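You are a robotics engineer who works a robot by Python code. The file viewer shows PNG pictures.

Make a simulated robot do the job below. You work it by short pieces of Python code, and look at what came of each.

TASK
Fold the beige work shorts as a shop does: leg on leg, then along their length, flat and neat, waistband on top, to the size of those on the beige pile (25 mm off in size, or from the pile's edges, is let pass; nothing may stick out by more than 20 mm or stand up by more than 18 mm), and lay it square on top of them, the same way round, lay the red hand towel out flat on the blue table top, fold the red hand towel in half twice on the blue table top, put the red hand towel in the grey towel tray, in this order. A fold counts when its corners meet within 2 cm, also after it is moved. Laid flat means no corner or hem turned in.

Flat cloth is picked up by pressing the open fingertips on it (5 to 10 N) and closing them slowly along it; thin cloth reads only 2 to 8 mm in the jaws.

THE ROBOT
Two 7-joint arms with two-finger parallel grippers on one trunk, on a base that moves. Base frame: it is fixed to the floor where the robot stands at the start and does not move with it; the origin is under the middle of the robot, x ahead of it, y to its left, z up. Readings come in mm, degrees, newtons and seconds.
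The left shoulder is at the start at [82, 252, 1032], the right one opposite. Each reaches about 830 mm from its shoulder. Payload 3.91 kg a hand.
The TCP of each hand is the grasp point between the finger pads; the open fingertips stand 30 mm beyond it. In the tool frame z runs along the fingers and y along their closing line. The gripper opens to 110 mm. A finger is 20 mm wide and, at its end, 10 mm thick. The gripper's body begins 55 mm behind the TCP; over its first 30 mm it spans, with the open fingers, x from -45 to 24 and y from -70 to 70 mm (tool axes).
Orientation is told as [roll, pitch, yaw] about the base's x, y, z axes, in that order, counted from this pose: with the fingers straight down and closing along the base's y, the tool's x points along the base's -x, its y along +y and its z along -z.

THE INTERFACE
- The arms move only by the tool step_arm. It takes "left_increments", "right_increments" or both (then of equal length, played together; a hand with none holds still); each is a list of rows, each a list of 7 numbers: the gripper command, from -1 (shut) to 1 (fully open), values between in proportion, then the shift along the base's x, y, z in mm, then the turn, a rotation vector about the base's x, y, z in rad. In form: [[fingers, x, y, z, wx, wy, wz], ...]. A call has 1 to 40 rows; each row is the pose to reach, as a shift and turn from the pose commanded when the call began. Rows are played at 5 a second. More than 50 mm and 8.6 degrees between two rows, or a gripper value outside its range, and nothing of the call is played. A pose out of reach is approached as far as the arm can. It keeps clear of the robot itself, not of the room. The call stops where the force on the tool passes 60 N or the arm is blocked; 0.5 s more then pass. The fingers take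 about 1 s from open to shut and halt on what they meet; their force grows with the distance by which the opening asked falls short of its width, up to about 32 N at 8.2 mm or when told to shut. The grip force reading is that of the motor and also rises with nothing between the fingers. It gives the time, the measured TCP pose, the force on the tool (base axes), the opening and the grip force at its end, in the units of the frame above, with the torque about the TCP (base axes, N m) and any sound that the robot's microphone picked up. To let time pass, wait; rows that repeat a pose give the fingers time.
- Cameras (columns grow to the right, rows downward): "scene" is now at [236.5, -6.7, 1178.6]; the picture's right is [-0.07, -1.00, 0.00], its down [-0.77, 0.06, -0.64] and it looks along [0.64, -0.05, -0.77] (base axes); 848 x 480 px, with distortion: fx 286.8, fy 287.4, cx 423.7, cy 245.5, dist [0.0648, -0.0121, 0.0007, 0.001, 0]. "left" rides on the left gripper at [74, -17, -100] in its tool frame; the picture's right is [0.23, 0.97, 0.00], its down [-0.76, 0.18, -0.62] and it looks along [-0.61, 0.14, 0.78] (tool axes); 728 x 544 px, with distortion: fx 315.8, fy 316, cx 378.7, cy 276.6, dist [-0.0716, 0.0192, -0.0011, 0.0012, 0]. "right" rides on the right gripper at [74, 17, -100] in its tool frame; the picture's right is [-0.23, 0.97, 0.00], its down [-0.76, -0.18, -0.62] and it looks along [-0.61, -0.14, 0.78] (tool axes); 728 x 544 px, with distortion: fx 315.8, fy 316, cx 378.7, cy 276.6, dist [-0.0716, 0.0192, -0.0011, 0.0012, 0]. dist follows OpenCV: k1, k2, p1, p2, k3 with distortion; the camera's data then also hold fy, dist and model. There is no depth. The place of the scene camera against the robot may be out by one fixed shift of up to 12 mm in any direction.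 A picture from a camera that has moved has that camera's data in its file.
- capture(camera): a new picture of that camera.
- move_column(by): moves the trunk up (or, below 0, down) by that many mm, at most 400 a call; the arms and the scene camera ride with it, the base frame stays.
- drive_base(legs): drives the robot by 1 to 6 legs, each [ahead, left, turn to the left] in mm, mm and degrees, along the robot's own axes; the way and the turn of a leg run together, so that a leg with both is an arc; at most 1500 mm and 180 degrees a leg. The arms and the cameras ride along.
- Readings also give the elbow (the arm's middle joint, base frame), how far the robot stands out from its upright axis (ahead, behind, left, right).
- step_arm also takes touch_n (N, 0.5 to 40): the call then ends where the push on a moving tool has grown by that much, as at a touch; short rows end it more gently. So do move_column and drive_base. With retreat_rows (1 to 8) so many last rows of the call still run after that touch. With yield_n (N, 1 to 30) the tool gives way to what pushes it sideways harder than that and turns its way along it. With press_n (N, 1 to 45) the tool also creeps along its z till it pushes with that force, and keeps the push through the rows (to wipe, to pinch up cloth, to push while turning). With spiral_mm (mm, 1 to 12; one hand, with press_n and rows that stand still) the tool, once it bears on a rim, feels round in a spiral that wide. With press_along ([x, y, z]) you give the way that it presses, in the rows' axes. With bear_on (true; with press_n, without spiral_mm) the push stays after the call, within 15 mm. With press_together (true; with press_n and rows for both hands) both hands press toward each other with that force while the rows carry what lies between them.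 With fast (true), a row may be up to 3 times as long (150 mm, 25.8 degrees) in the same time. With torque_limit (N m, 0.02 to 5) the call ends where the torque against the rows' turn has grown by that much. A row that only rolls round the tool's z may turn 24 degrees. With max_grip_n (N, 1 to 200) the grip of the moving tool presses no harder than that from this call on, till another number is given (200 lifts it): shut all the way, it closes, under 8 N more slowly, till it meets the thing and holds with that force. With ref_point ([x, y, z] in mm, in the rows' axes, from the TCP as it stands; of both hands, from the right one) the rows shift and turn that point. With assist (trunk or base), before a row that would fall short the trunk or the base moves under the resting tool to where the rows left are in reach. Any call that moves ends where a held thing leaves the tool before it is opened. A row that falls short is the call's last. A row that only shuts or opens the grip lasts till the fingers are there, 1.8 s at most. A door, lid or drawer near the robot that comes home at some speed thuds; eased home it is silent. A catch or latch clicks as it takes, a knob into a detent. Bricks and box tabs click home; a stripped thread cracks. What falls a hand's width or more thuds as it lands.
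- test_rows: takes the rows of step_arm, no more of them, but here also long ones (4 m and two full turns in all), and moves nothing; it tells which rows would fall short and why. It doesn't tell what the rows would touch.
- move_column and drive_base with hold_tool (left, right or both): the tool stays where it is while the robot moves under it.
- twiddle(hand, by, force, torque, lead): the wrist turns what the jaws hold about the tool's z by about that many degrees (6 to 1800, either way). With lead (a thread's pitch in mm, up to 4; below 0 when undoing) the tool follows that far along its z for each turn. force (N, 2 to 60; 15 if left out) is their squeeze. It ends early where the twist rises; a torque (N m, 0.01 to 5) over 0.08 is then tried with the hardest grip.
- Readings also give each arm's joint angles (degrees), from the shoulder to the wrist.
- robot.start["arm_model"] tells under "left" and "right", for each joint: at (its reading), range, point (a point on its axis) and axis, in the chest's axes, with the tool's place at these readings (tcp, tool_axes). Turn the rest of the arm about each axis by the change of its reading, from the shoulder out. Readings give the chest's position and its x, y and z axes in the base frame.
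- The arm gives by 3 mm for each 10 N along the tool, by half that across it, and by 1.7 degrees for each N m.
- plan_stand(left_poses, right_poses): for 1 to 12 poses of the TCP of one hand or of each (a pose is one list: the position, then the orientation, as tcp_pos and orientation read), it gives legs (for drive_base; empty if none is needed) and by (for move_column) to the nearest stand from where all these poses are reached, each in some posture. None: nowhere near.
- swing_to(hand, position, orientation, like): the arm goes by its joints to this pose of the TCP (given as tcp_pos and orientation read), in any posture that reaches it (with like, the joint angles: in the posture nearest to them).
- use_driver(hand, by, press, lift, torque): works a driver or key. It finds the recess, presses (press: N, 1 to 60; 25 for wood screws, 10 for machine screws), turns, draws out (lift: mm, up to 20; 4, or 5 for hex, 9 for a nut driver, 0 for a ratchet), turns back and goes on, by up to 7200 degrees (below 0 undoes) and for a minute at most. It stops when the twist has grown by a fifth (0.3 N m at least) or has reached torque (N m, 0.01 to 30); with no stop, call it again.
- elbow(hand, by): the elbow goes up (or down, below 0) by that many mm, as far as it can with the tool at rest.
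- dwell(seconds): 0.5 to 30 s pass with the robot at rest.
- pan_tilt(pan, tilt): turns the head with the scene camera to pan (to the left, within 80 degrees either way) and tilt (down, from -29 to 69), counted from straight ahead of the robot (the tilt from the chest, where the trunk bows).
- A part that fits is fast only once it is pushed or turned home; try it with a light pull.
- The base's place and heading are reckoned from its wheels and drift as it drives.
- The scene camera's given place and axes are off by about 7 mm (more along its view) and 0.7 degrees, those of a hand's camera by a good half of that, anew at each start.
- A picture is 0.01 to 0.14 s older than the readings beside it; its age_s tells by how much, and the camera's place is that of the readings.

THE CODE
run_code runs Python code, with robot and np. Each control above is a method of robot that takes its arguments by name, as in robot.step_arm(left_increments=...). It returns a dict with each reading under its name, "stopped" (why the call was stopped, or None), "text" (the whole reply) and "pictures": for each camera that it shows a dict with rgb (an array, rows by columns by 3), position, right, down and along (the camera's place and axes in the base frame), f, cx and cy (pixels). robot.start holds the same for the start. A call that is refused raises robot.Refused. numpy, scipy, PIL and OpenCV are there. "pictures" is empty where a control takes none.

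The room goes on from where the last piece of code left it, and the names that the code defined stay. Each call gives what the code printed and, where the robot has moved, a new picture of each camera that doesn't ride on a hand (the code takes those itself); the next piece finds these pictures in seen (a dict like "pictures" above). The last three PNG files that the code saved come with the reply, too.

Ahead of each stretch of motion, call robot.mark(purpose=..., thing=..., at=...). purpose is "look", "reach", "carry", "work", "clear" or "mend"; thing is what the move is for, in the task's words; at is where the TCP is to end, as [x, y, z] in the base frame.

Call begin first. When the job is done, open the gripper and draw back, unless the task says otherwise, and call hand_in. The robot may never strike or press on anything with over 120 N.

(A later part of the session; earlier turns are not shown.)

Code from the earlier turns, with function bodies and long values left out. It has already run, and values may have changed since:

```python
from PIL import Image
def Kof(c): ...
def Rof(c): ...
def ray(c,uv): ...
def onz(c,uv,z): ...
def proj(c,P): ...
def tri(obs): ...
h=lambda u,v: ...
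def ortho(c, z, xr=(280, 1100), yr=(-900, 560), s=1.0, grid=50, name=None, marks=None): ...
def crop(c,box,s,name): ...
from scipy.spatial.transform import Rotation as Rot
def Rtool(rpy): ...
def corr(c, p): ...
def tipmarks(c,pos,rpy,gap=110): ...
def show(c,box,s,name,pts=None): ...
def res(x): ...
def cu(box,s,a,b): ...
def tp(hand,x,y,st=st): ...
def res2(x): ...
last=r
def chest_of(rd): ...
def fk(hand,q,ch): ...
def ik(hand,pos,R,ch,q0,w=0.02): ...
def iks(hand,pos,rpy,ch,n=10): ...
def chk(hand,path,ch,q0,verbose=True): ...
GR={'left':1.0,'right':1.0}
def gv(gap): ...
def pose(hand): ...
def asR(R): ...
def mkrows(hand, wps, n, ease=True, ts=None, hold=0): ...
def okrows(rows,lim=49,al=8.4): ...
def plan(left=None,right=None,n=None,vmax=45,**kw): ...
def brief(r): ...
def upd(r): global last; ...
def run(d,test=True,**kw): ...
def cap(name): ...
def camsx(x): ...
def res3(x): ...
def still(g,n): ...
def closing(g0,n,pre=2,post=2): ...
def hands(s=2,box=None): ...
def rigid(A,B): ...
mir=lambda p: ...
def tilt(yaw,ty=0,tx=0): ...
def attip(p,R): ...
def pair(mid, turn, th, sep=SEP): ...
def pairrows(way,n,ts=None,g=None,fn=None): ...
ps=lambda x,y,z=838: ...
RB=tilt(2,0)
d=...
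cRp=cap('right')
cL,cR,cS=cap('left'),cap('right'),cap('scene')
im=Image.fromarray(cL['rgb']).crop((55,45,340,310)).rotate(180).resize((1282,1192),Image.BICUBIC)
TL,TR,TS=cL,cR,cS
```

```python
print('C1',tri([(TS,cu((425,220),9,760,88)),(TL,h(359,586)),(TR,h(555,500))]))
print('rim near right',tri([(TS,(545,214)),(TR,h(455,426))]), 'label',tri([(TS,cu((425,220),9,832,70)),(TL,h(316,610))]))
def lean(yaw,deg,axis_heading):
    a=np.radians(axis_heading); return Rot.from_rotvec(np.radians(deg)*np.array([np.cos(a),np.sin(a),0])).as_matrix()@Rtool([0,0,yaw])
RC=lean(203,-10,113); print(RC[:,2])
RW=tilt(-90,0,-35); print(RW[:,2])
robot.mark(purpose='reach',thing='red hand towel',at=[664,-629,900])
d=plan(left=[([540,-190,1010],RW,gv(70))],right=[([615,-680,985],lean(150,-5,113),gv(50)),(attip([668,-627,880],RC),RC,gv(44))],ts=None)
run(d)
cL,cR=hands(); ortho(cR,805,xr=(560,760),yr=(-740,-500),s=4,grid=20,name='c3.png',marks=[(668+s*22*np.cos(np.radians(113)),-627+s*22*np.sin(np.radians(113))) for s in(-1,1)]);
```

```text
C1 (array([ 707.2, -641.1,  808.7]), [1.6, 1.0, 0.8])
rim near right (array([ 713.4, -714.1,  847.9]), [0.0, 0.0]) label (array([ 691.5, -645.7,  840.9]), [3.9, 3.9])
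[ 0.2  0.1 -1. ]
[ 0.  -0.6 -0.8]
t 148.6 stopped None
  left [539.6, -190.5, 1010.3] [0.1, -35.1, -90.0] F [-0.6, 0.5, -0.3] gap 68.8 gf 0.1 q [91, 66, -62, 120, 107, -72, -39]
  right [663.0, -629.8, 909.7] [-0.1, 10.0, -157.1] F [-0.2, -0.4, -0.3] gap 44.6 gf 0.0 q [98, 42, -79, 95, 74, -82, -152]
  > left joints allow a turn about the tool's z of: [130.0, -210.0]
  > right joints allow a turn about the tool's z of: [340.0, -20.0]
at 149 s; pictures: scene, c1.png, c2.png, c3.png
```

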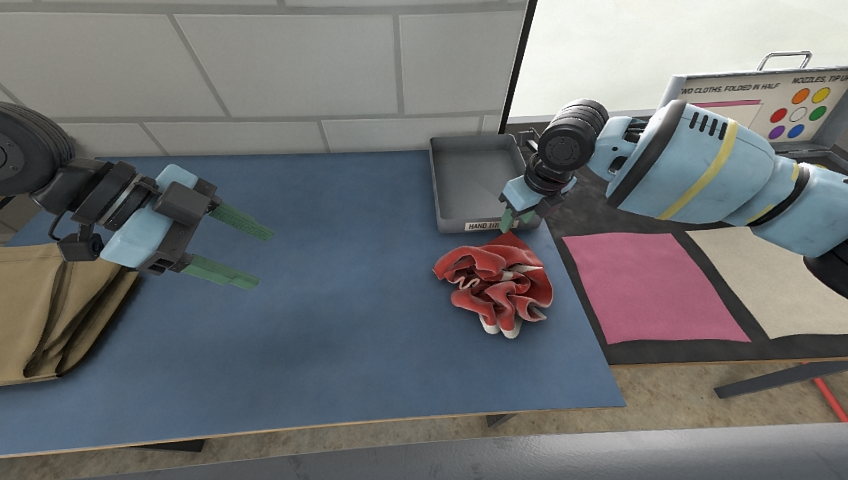

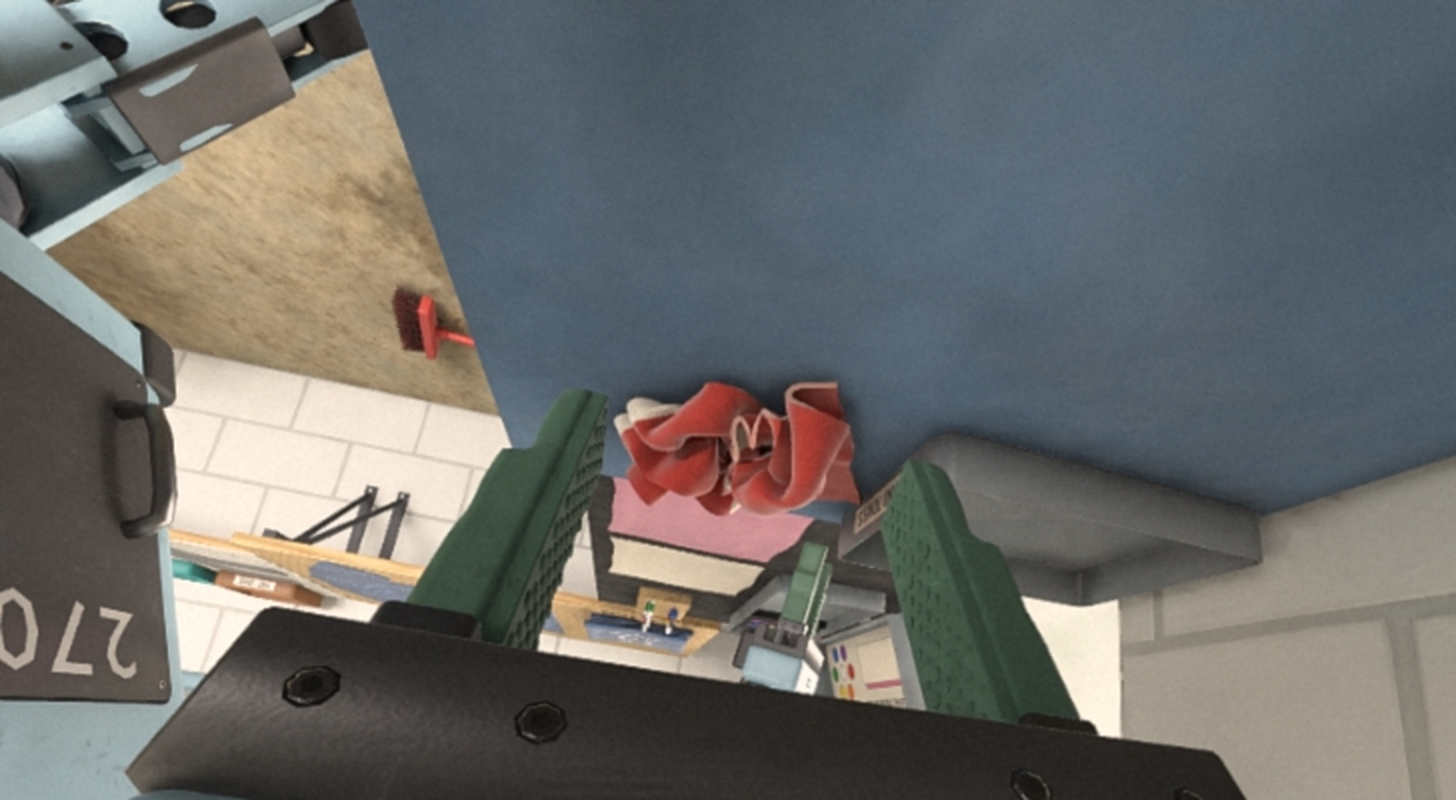

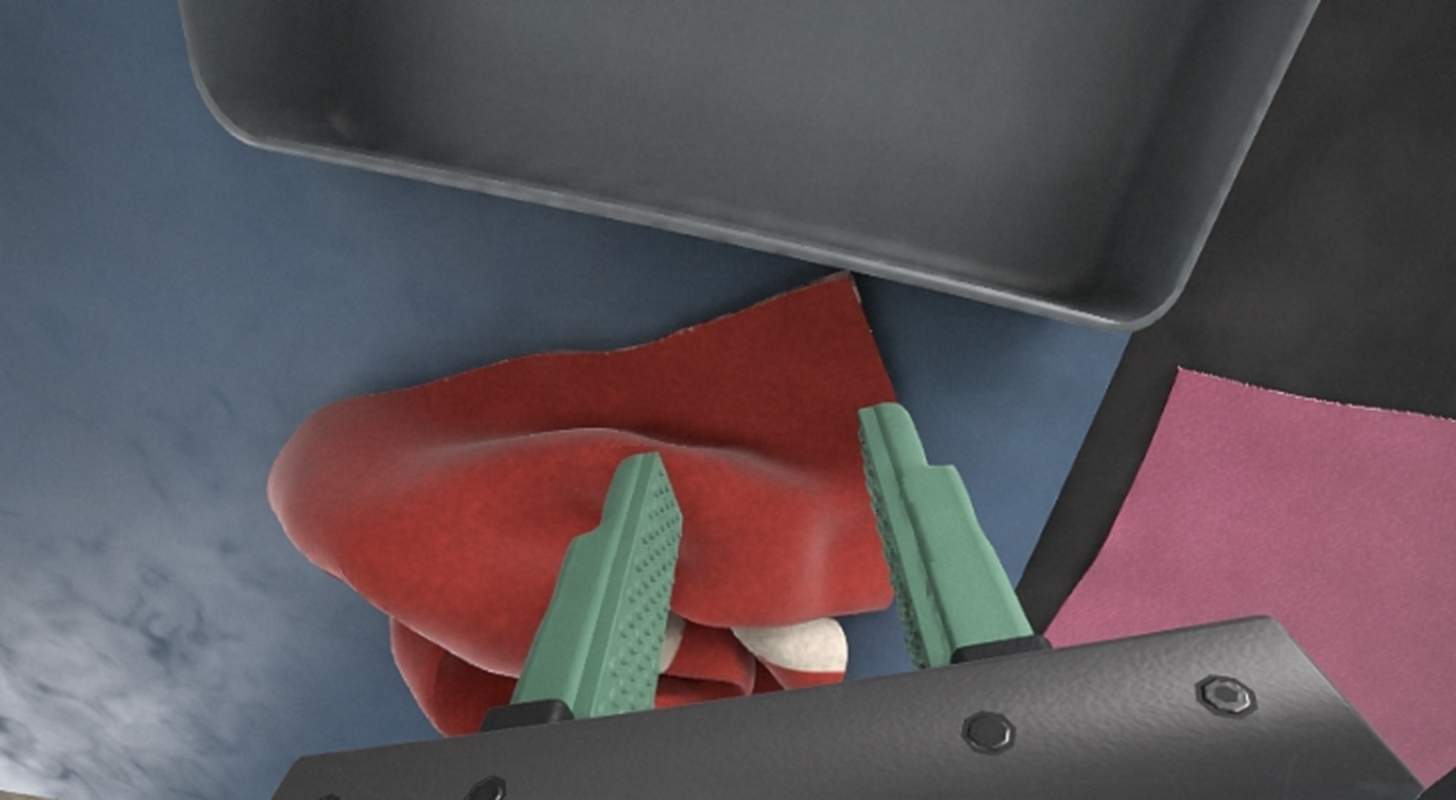

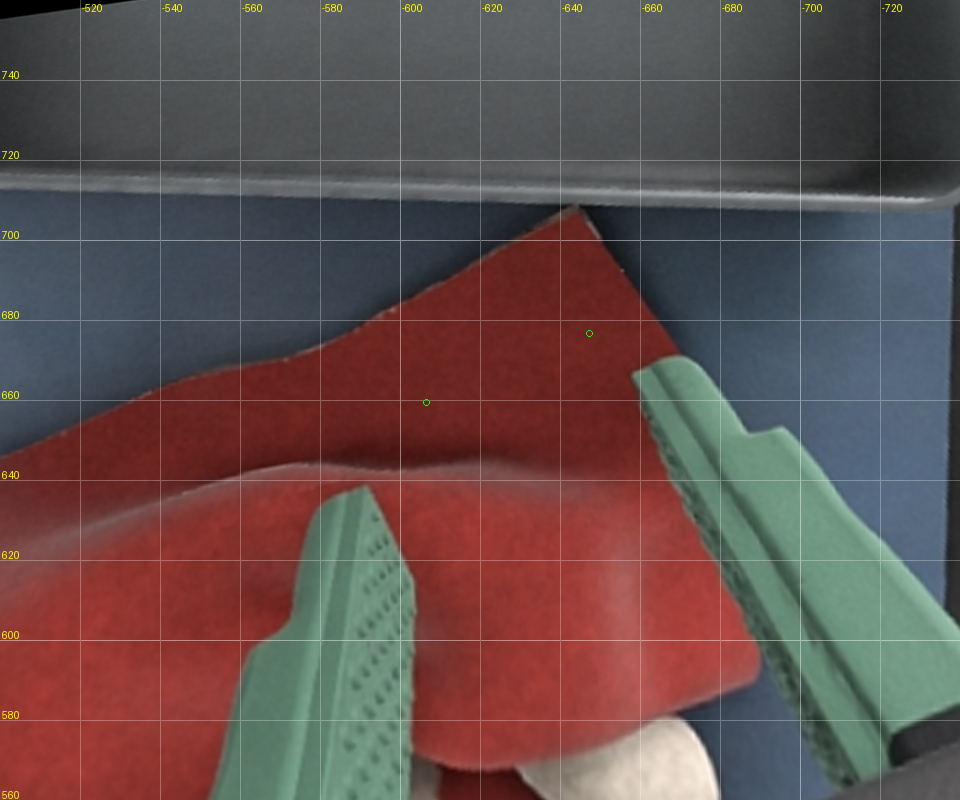

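```python
robot.mark(purpose='reach',thing='red hand towel',at=[667,-633,838])
run(plan(right=[(attip([674,-630,845],RC),RC,None),(attip([672,-631,814],RC),RC,None)],n=6,ts=[1,2]))
run({'right_increments':closing(GR['right'],6,4,3)},test=False,press_n=7)
cR=cap('right'); show(cR,(150,80,600,380),3,'c2.png')
```

```text
t 150.2 stopped None
  left [539.7, -190.4, 1010.2] [0.1, -35.0, -89.9] F [-0.6, 0.3, -0.4] gap 68.8 gf 0.1 q [91, 66, -62, 120, 107, -72, -39]
  right [666.8, -632.7, 843.3] [-0.1, 10.0, -157.2] F [-0.2, -0.3, -0.1] gap 44.6 gf 0.0 q [93, 41, -83, 91, 70, -75, -154]
  > right joints allow a turn about the tool's z of: [360.0, -20.0]
t 158.9 stopped None
  left [539.3, -190.3, 1010.4] [0.1, -35.0, -89.9] F [-0.6, 0.1, -0.3] gap 68.8 gf 0.1 q [91, 66, -62, 120, 107, -72, -39]
  right [669.2, -632.3, 838.2] [0.1, 10.4, -156.9] F [-0.6, -0.9, 8.7] gap 8.6 gf 6.2 q [93, 40, -83, 90, 69, -74, -154]
  > right joints allow a turn about the tool's z of: [360.0, -20.0]
at 159 s; pictures: scene, c2.png
```

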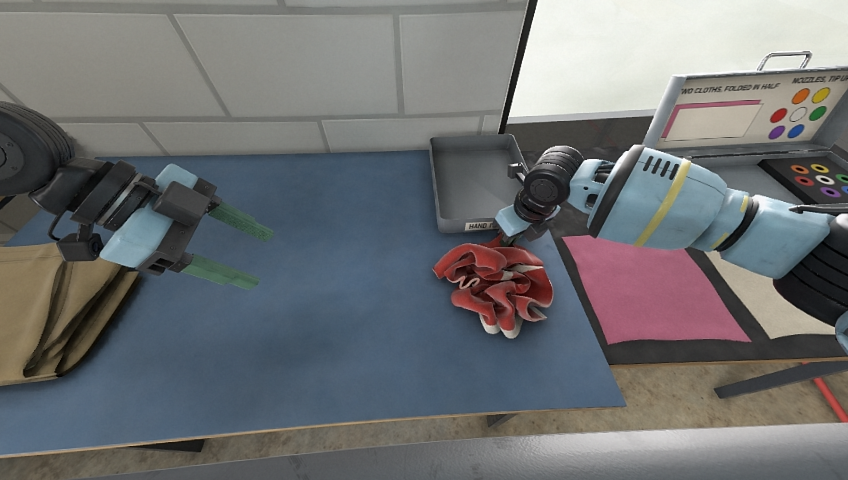

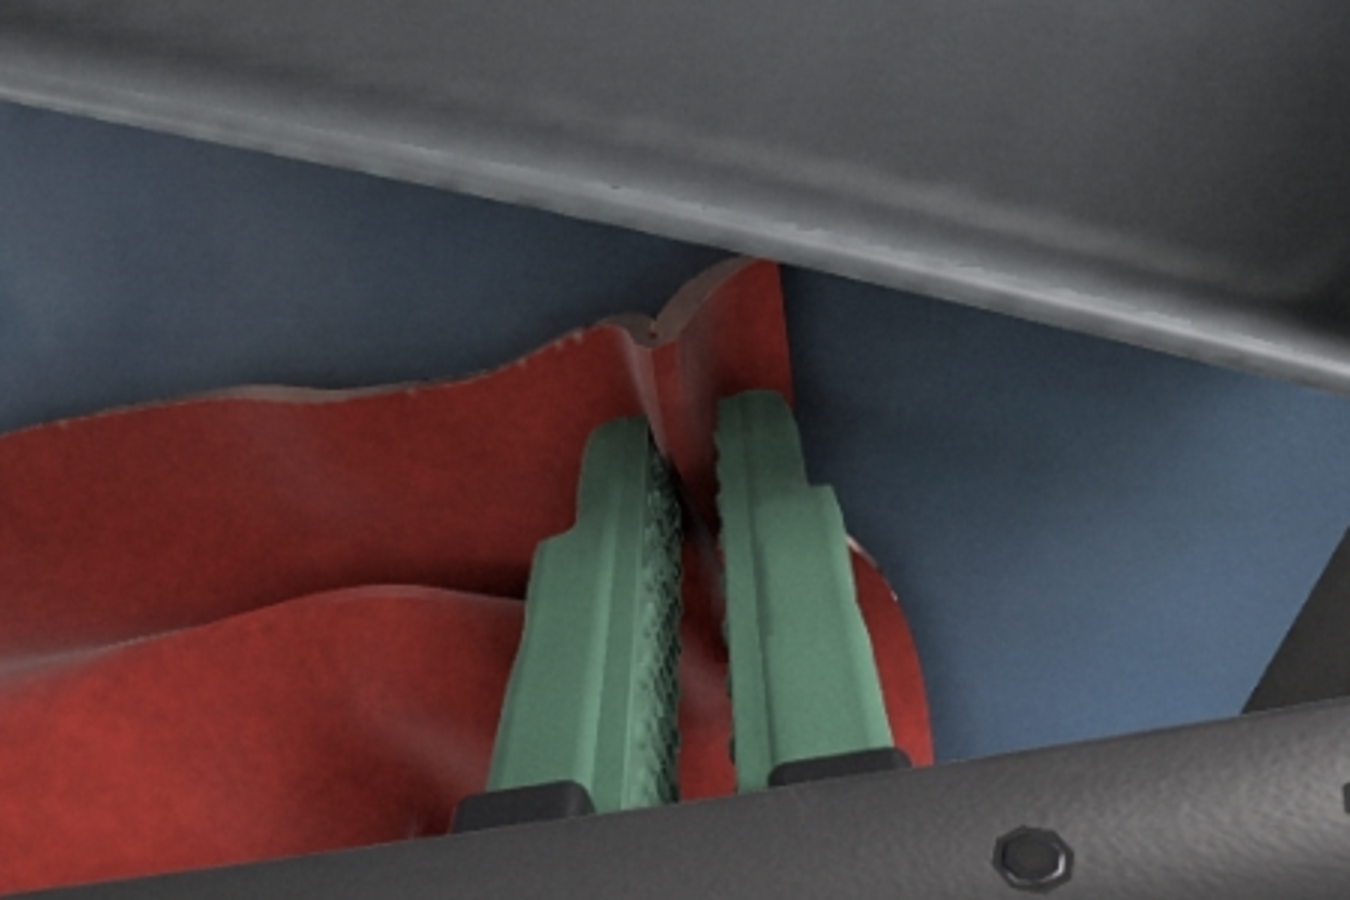

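```python
robot.mark(purpose='work',thing='red hand towel',at=[660,-630,875])
run({'right_increments':[[-1,0,0,3,0,0,0],[-1,-1,0,8,0,0,0],[-1,-3,1,18,0,0,0],[-1,-6,2,32,0,0,0],[-1,-9,3,45,0,0,0]]},test=False,max_grip_n=200)
cR=cap('right'); show(cR,(150,80,600,380),3,'c2.png')
```

```text
t 160.4 stopped None
  left [539.7, -190.4, 1010.3] [0.1, -35.0, -89.9] F [-0.5, 0.1, -0.2] gap 68.8 gf 0.1 q [91, 66, -62, 120, 107, -72, -39]
  right [659.8, -629.6, 879.5] [0.1, 10.1, -156.8] F [0.0, -0.3, -0.7] gap 4.5 gf 31.7 q [96, 42, -81, 95, 72, -79, -152]
  > right joints allow a turn about the tool's z of: [350.0, -20.0]
at 161 s; pictures: scene, c2.png
```

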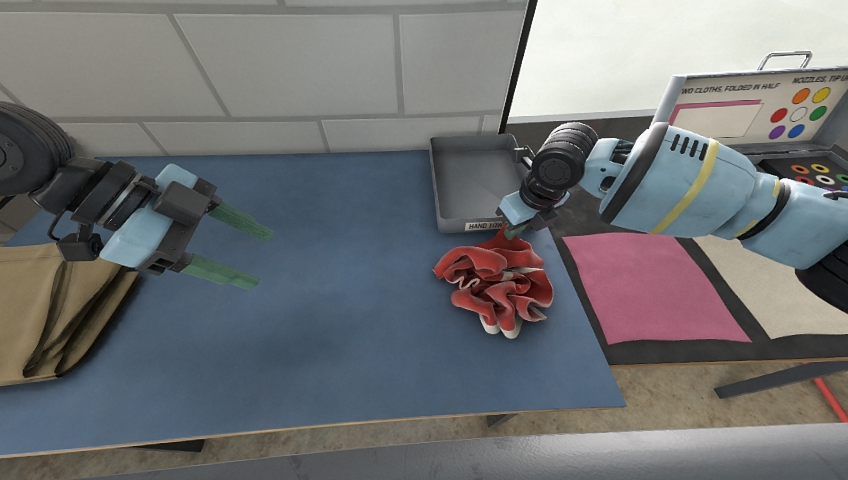

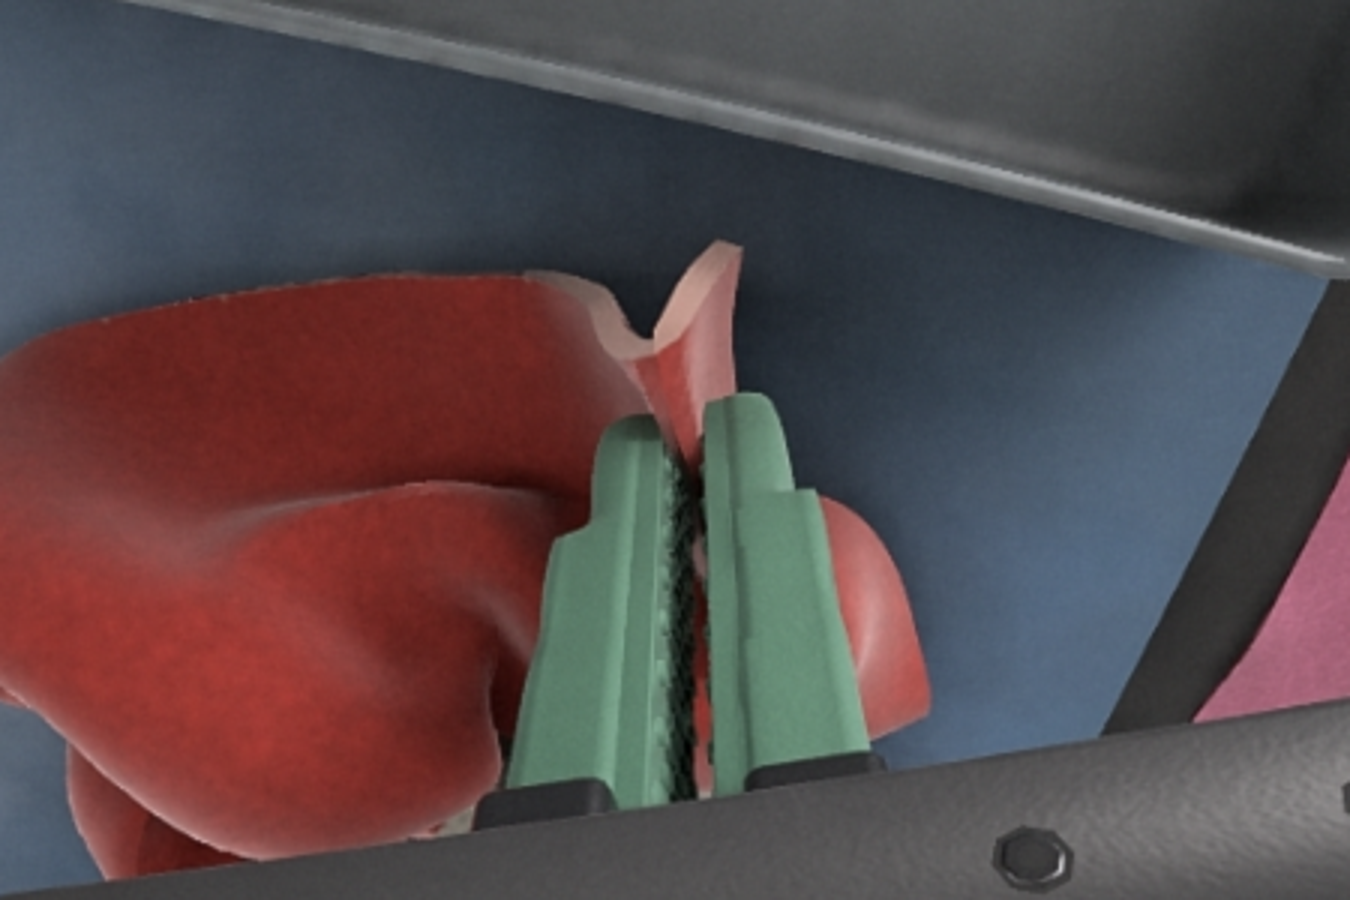

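```python
robot.mark(purpose='work',thing='red hand towel',at=[600,-460,1350])
Ra=tilt(165,-18);Rb=tilt(120,-35);Rc=tilt(95,-45)
d=plan(right=[(attip([640,-590,1020],Ra),Ra,None),(attip([630,-520,1200],Rb),Rb,None),(attip([630,-460,1335],Rc),Rc,None)],vmax=38)
run(d)
cL,cR=hands(box=(0,0,728,544)); cS=cap('scene')
```

```text
t 164.6 stopped None
  left [539.7, -190.3, 1010.1] [0.1, -35.0, -89.9] F [-0.4, 0.4, -0.1] gap 68.8 gf 0.1 q [92, 66, -63, 120, 107, -72, -39]
  right [608.4, -459.3, 1356.2] [-45.1, 3.4, 93.7] F [-0.2, 0.2, -0.9] gap 4.1 gf 31.2 q [147, 17, -72, 91, 79, -104, -25]
  > right joints allow a turn about the tool's z of: [200.0, -30.0]
at 166 s; pictures: scene, c1.png, c2.png
```

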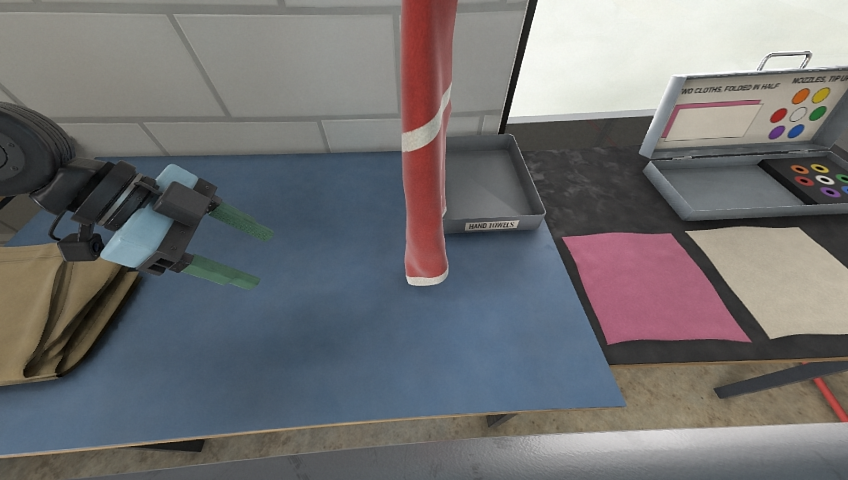

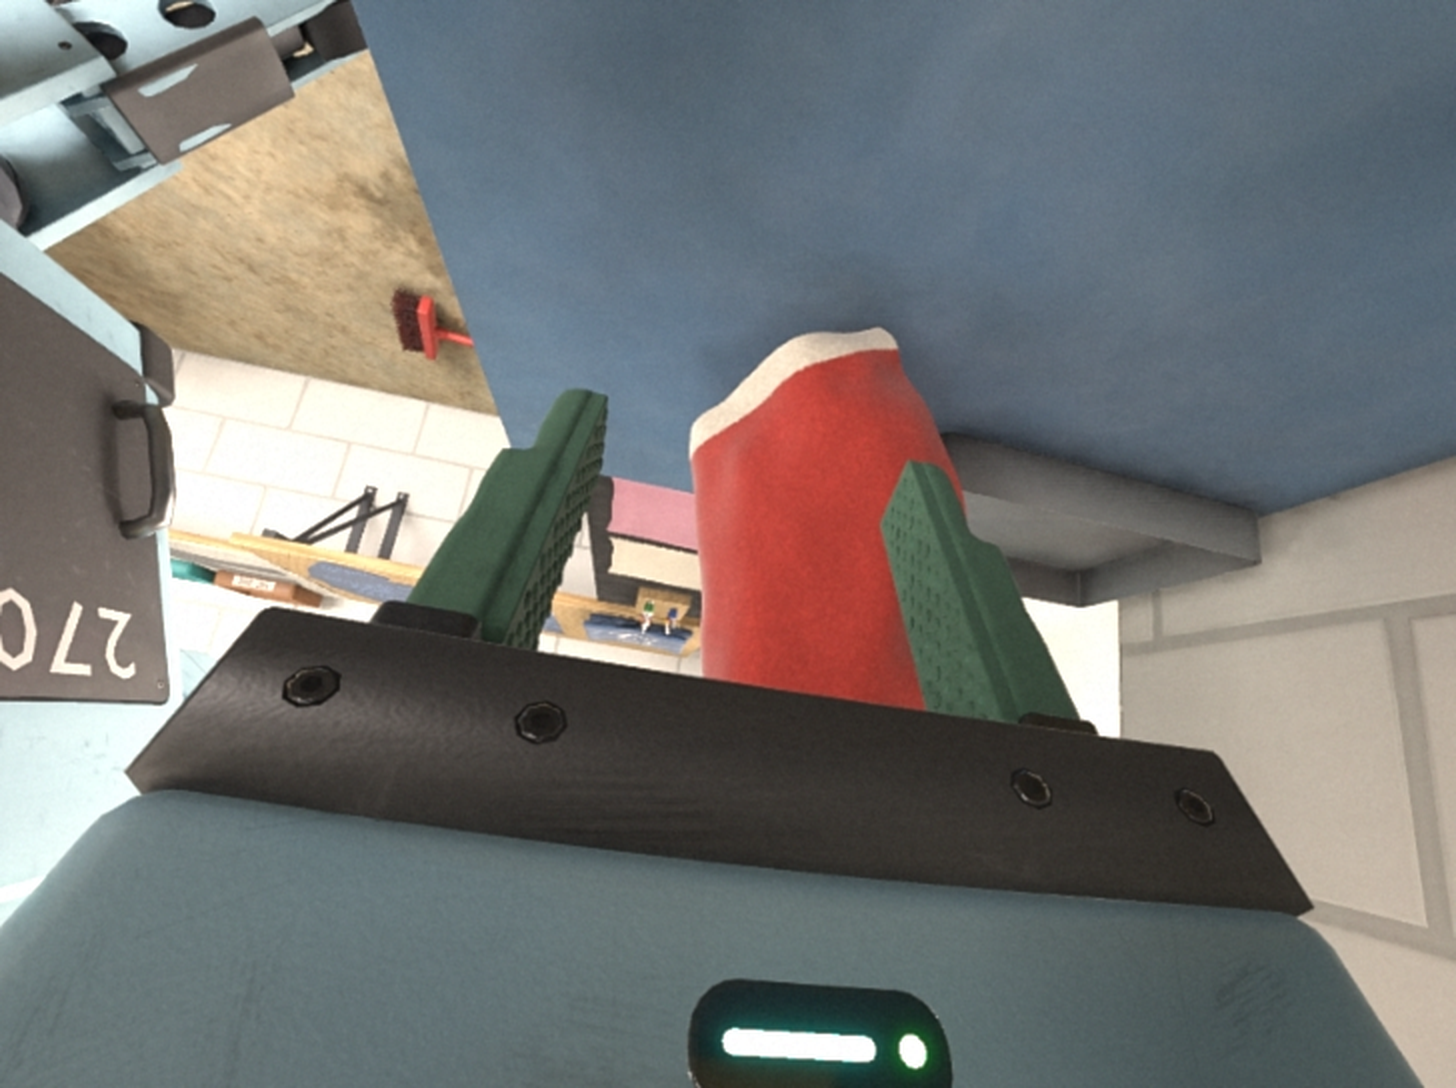

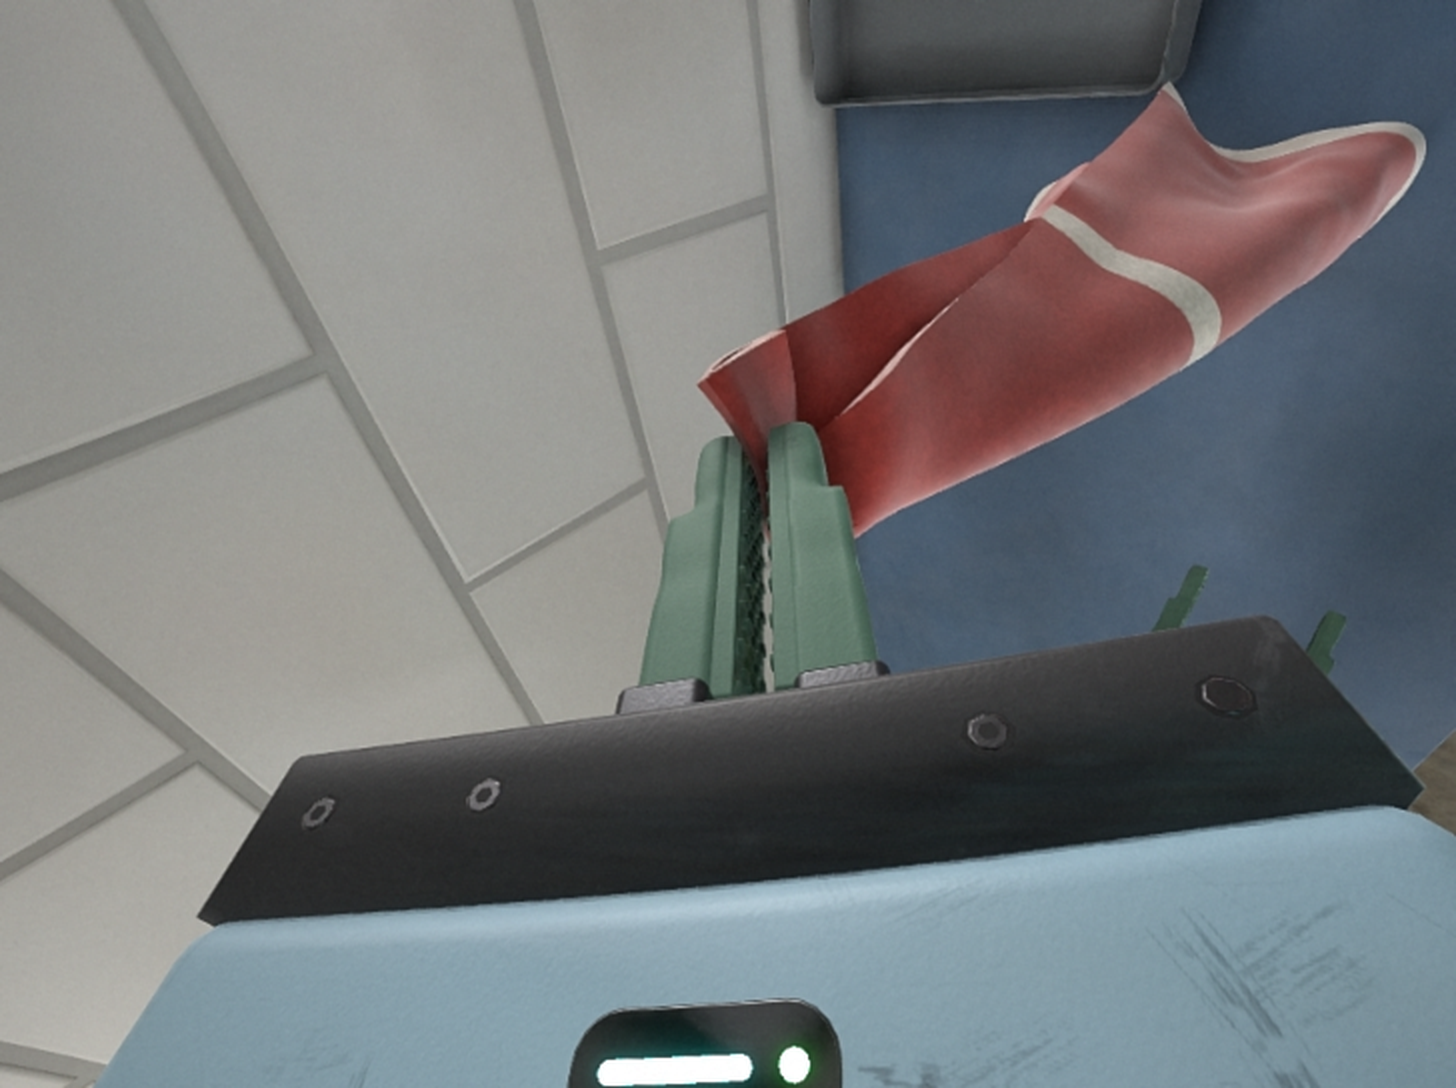

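```python
show(cS,(370,60,490,300),5,'c1.png'); show(cR,(480,20,728,220),5.5,'c2.png')
print('C3',tri([(cR,h(1168,84)),(cS,(446,213))]))
print('stripe at edge',tri([(cR,h(1047,210)),(cS,(451,88))]))
print('hem front',tri([(cR,h(1424,140)),(cS,(425,286)),(cL,h(692,425))]))
for z in (850,880,910,940): print(z,onz(cR,h(1168,84),z),proj(cS,onz(cR,h(1168,84),z)))
```

```text
C3 (array([ 698.3, -490.9,  888.2]), [1.0, 1.0])
stripe at edge (array([ 652.4, -473.9, 1152. ]), [0.9, 0.9])
hem front (array([ 545.7, -443. ,  858.5]), [20.7, 10.5, 21.5])
850 [ 709.6 -488.7  850. ] [[443.6 221.7]]
880 [ 700.3 -491.1  880. ] [[446.2 215.2]]
910 [ 691.1 -493.6  910. ] [[449. 208.]]
940 [ 681.9 -496.1  940. ] [[452.1 200. ]]
at 166 s; pictures: c1.png, c2.png
```

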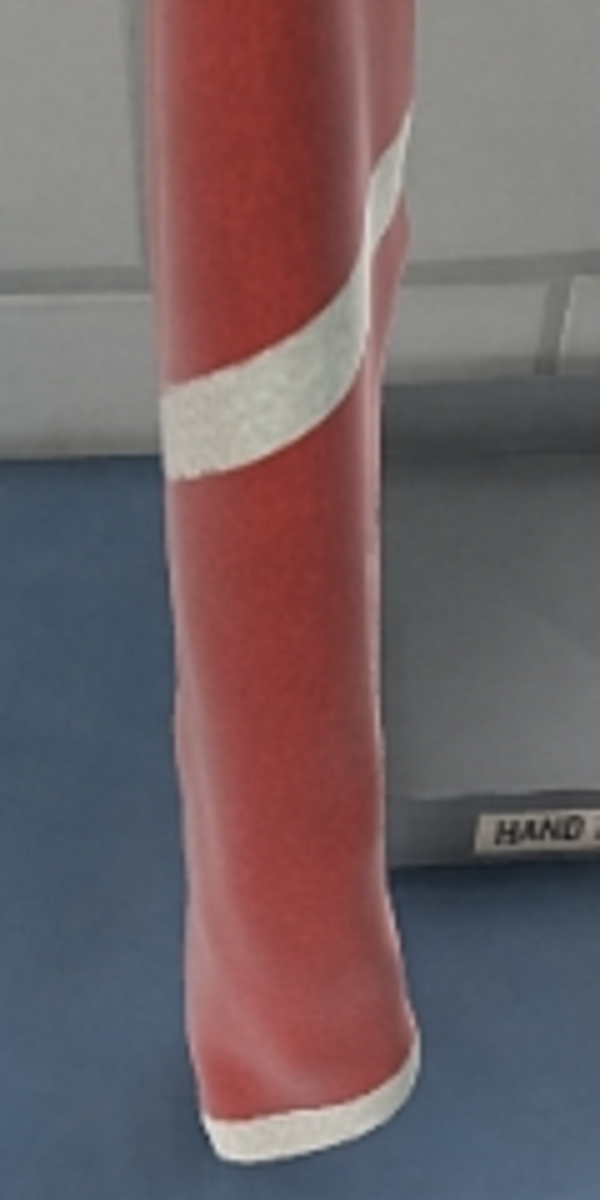

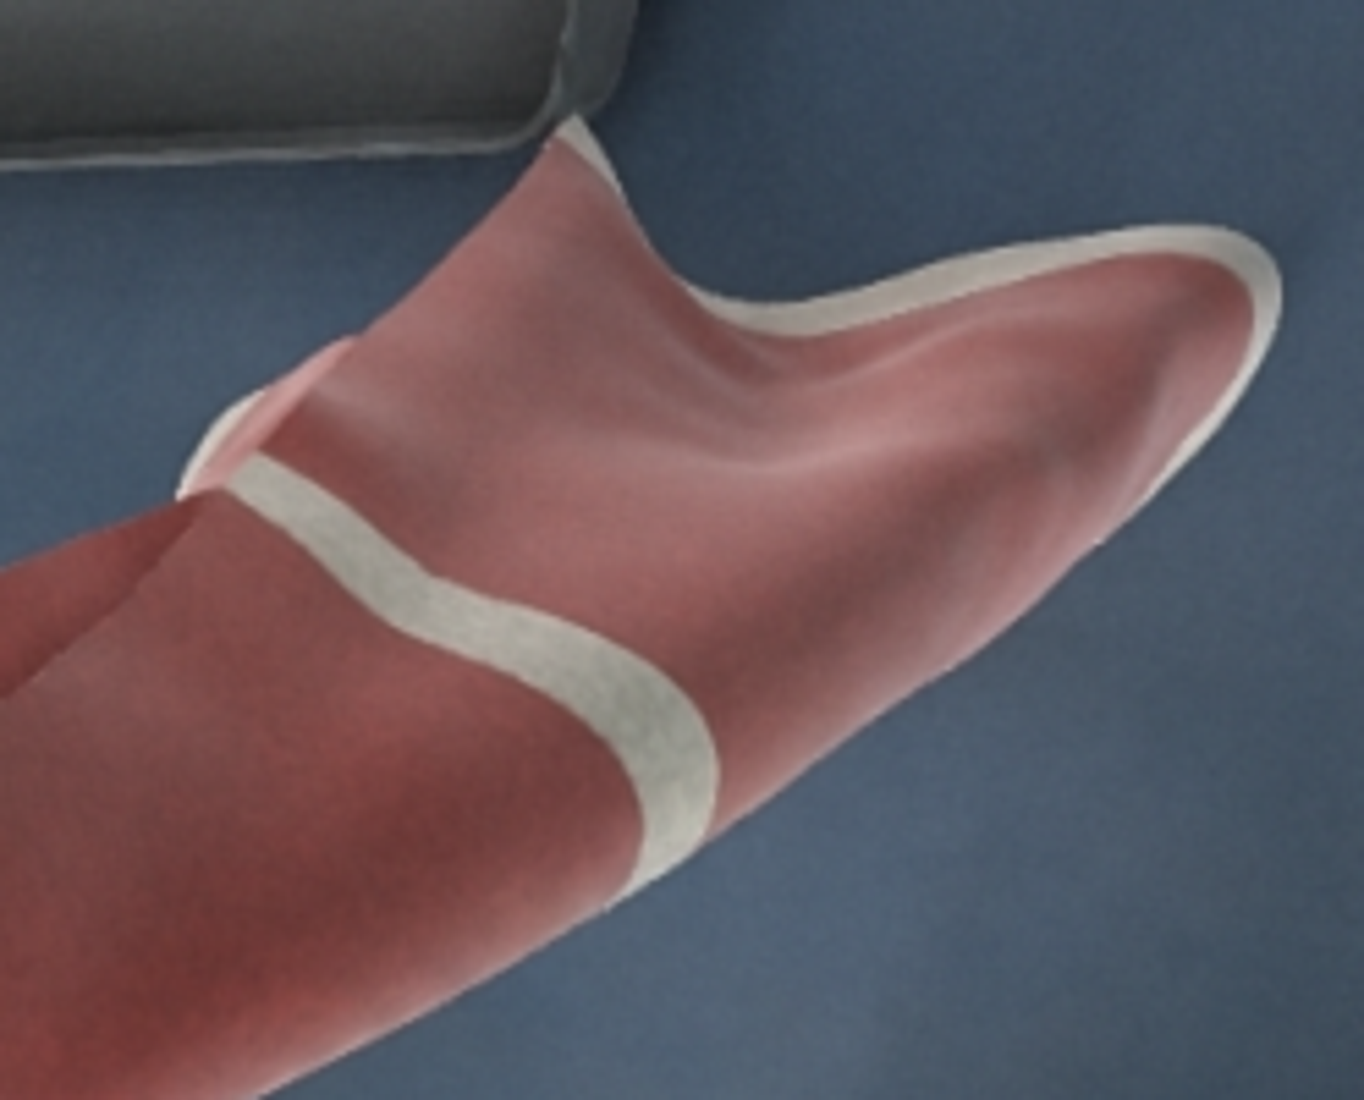

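```python
robot.mark(purpose='work',thing='red hand towel',at=[585,-420,1430])
upd(robot.move_column(by=75)); print(last['chest position'])
Z=lambda a:Rot.from_rotvec([0,0,np.radians(a)]).as_matrix()
Rr0=pose('right')[1]; RH=tilt(-90,0,-88)
d=plan(right=[(attip([600,-430,1410],Z(55)@Rr0),Z(55)@Rr0,None),(attip([575,-410,1410],Z(110)@Rr0),Z(110)@Rr0,None)],
       left=[([555,-165,1040],tilt(-90,0,-62),None),([575,-170,985],RH,None)],vmax=30,n=24)
run(d)
cL,cR=hands(box=(0,0,728,450)); cS=cap('scene')
```

```text
t 168.0 stopped None
  left [541.3, -190.3, 1083.4] [-0.4, -35.0, -89.6] F [-0.2, -0.1, -0.1] gap 68.8 gf 0.0 q [63, 54, -43, 110, 99, -85, -41]
  right [611.6, -459.2, 1427.8] [-44.7, 3.4, 93.5] F [-0.5, 0.5, -0.2] gap 4.1 gf 31.6 q [121, 12, -59, 85, 62, -111, -34]
[108.0, -401.4, 1251.3]
t 173.4 stopped None
  left [573.2, -169.7, 986.8] [10.2, -88.0, -100.0] F [-0.6, -0.1, -0.1] gap 68.8 gf 0.1 q [35, 41, -26, 77, 135, -79, -92]
  right [579.6, -430.3, 1434.0] [-45.0, 3.3, -156.5] F [0.2, -0.3, -1.7] gap 4.1 gf 31.9 q [115, 5, -41, 50, 110, -112, -139]
  > left joints allow a turn about the tool's z of: [90.0, -280.0]
  > right joints allow a turn about the tool's z of: [330.0, -30.0]
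at 175 s; pictures: scene, c1.png, c2.png
```

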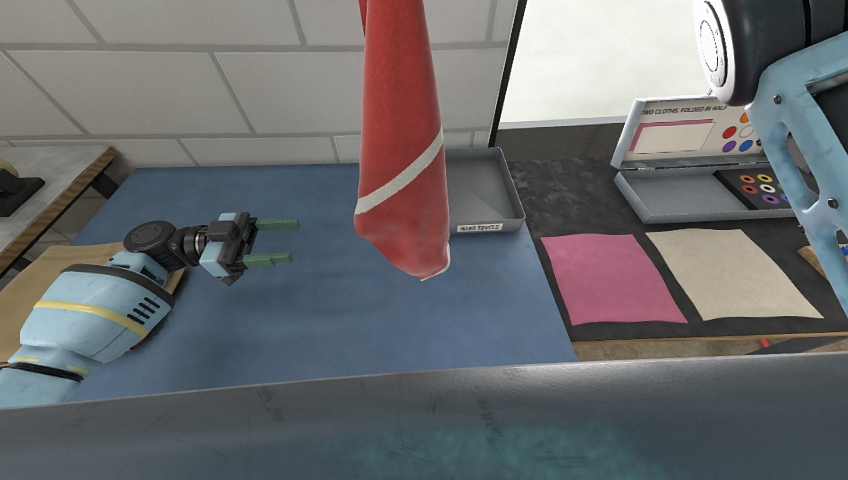

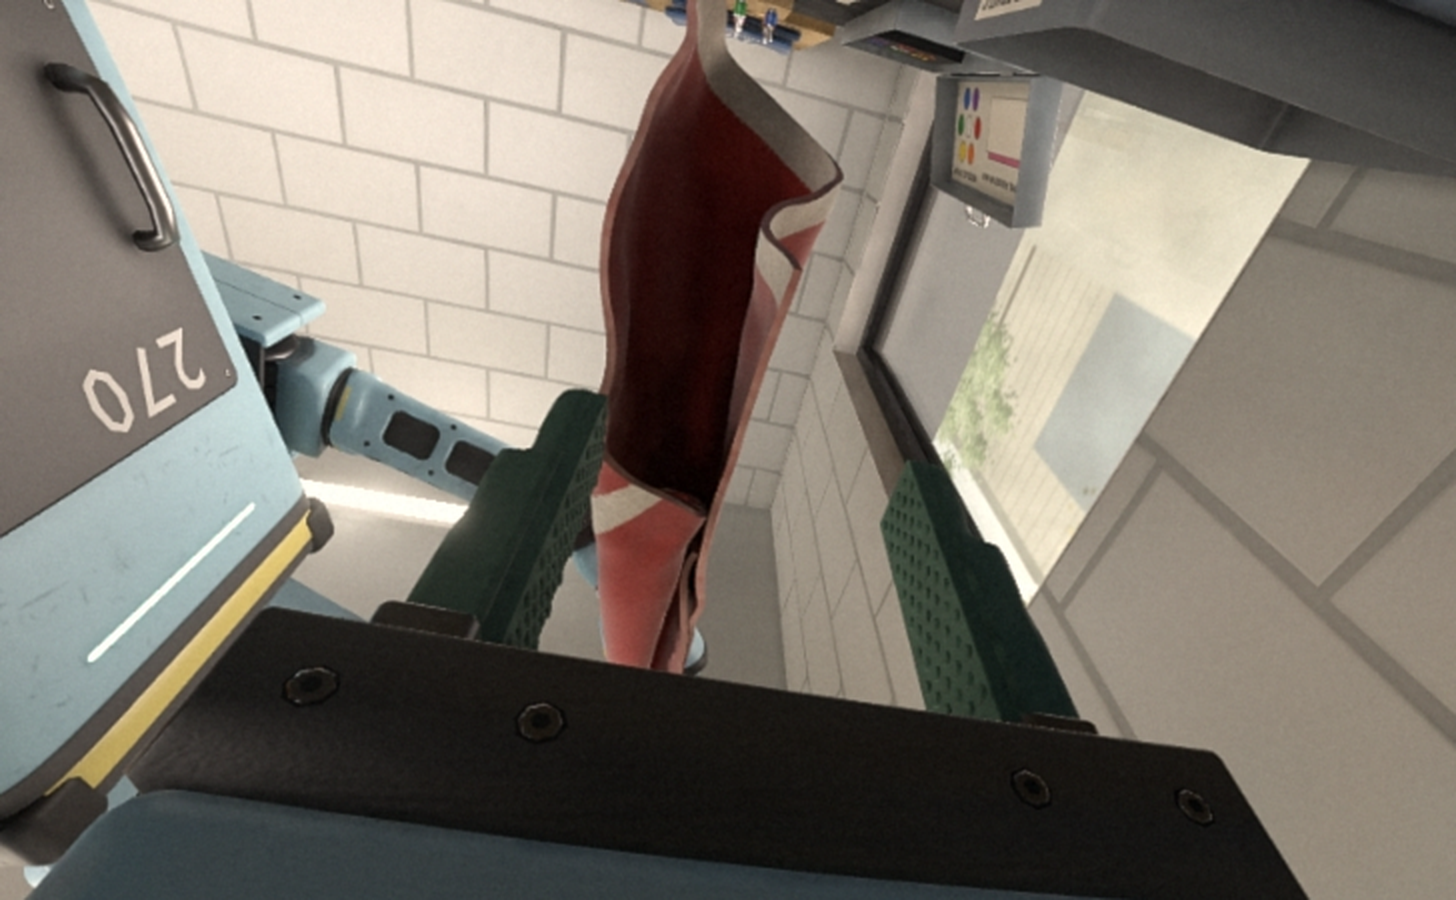

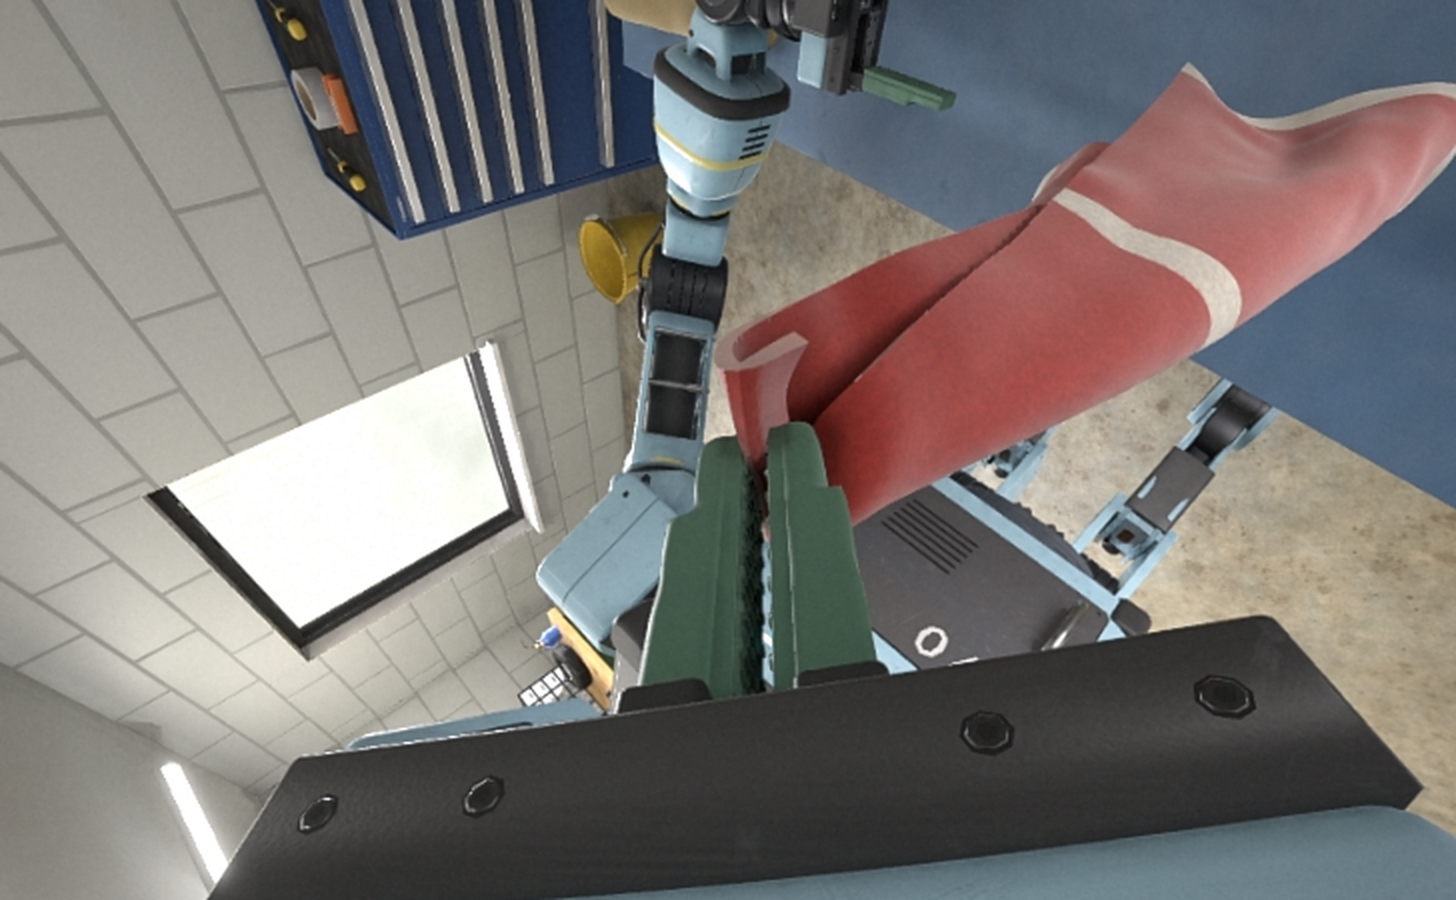

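```python
C3,e=tri([(cR,h(1188,63)),(cL,h(801,267))]); print(C3,e)
def curve_tri(c1,pts1,c2,poly2):
    poly2=np.array(poly2,float); out=[]
    for uv in pts1:
        best=None
        for s in np.linspace(0,len(poly2)-1,80):
            w=[np.interp(s,range(len(poly2)),poly2[:,k]) for k in(0,1)]
            p,e=tri([(c1,h(*uv)),(c2,h(*w))])
            if best is None or e[0]<best[1]: best=(p,e[0])
        out.append(best); print(uv,best)
    return out
curve_tri(cL,[(780,248),(765,222),(785,203),(815,193)],cR,[(1188,63),(1215,92),(1245,117),(1290,116),(1340,97),(1400,84)])
curve_tri(cL,[(785,305),(765,360),(740,430)],cR,[(1188,63),(1150,112),(1110,145),(1065,188),(1040,208)])
show(cL,(330,50,470,220),7,'c1.png')
```

```text
[ 591.  -343.6  969.2] [2.3, 2.3]
(780, 248) (array([ 581.4, -379. ,  970.3]), 0.0)
(765, 222) (array([ 574.8, -387.9,  962.1]), 2.2)
(785, 203) (array([ 580.9, -403.9,  954.6]), 0.0)
(815, 193) (array([ 596. , -425.6,  949.2]), 0.0)
(785, 305) (array([ 586.3, -345.3,  986.1]), 0.1)
(765, 360) (array([ 584.2, -350.4, 1013.2]), 0.2)
(740, 430) (array([ 580.7, -357.3, 1053.2]), 0.0)
at 175 s; pictures: c1.png
```

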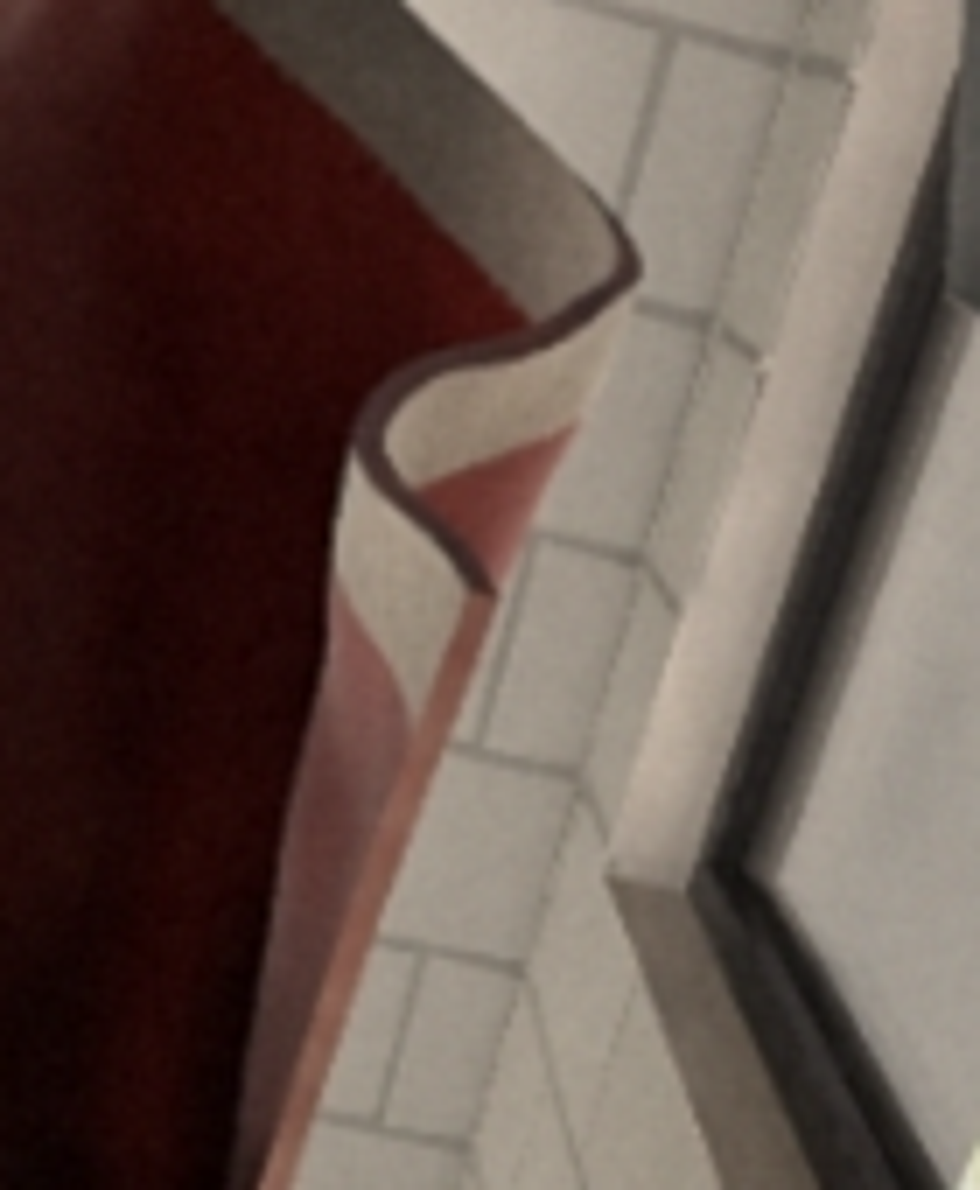

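```python
RG=Z(-10)@tilt(-90,0,-90); print(RG)
tg=np.array([583,-371,987.])
robot.mark(purpose='reach',thing='red hand towel',at=list(attip(tg,RG)))
run(plan(left=[(attip(tg-70*RG[:,2],RG),RG,gv(46)),(attip(tg,RG),RG,None)],n=10,ts=[1.4,2.4]))
cL,cR=hands(box=(0,0,728,450))
```

```text
[[-0.   1.  -0.2]
 [ 0.  -0.2 -1. ]
 [-1.  -0.  -0. ]]
t 177.3 stopped None
  left [587.9, -342.3, 986.5] [52.4, -89.9, -152.3] F [-0.4, 0.0, 0.0] gap 45.5 gf 0.0 q [46, 23, -37, 71, 127, -75, -89]
  right [579.6, -430.2, 1433.9] [-44.9, 3.3, -156.6] F [0.3, 0.2, -1.6] gap 4.1 gf 30.8 q [115, 5, -41, 50, 110, -112, -139]
  > left joints allow a turn about the tool's z of: [90.0, -280.0]
at 178 s; pictures: scene, c1.png, c2.png
```

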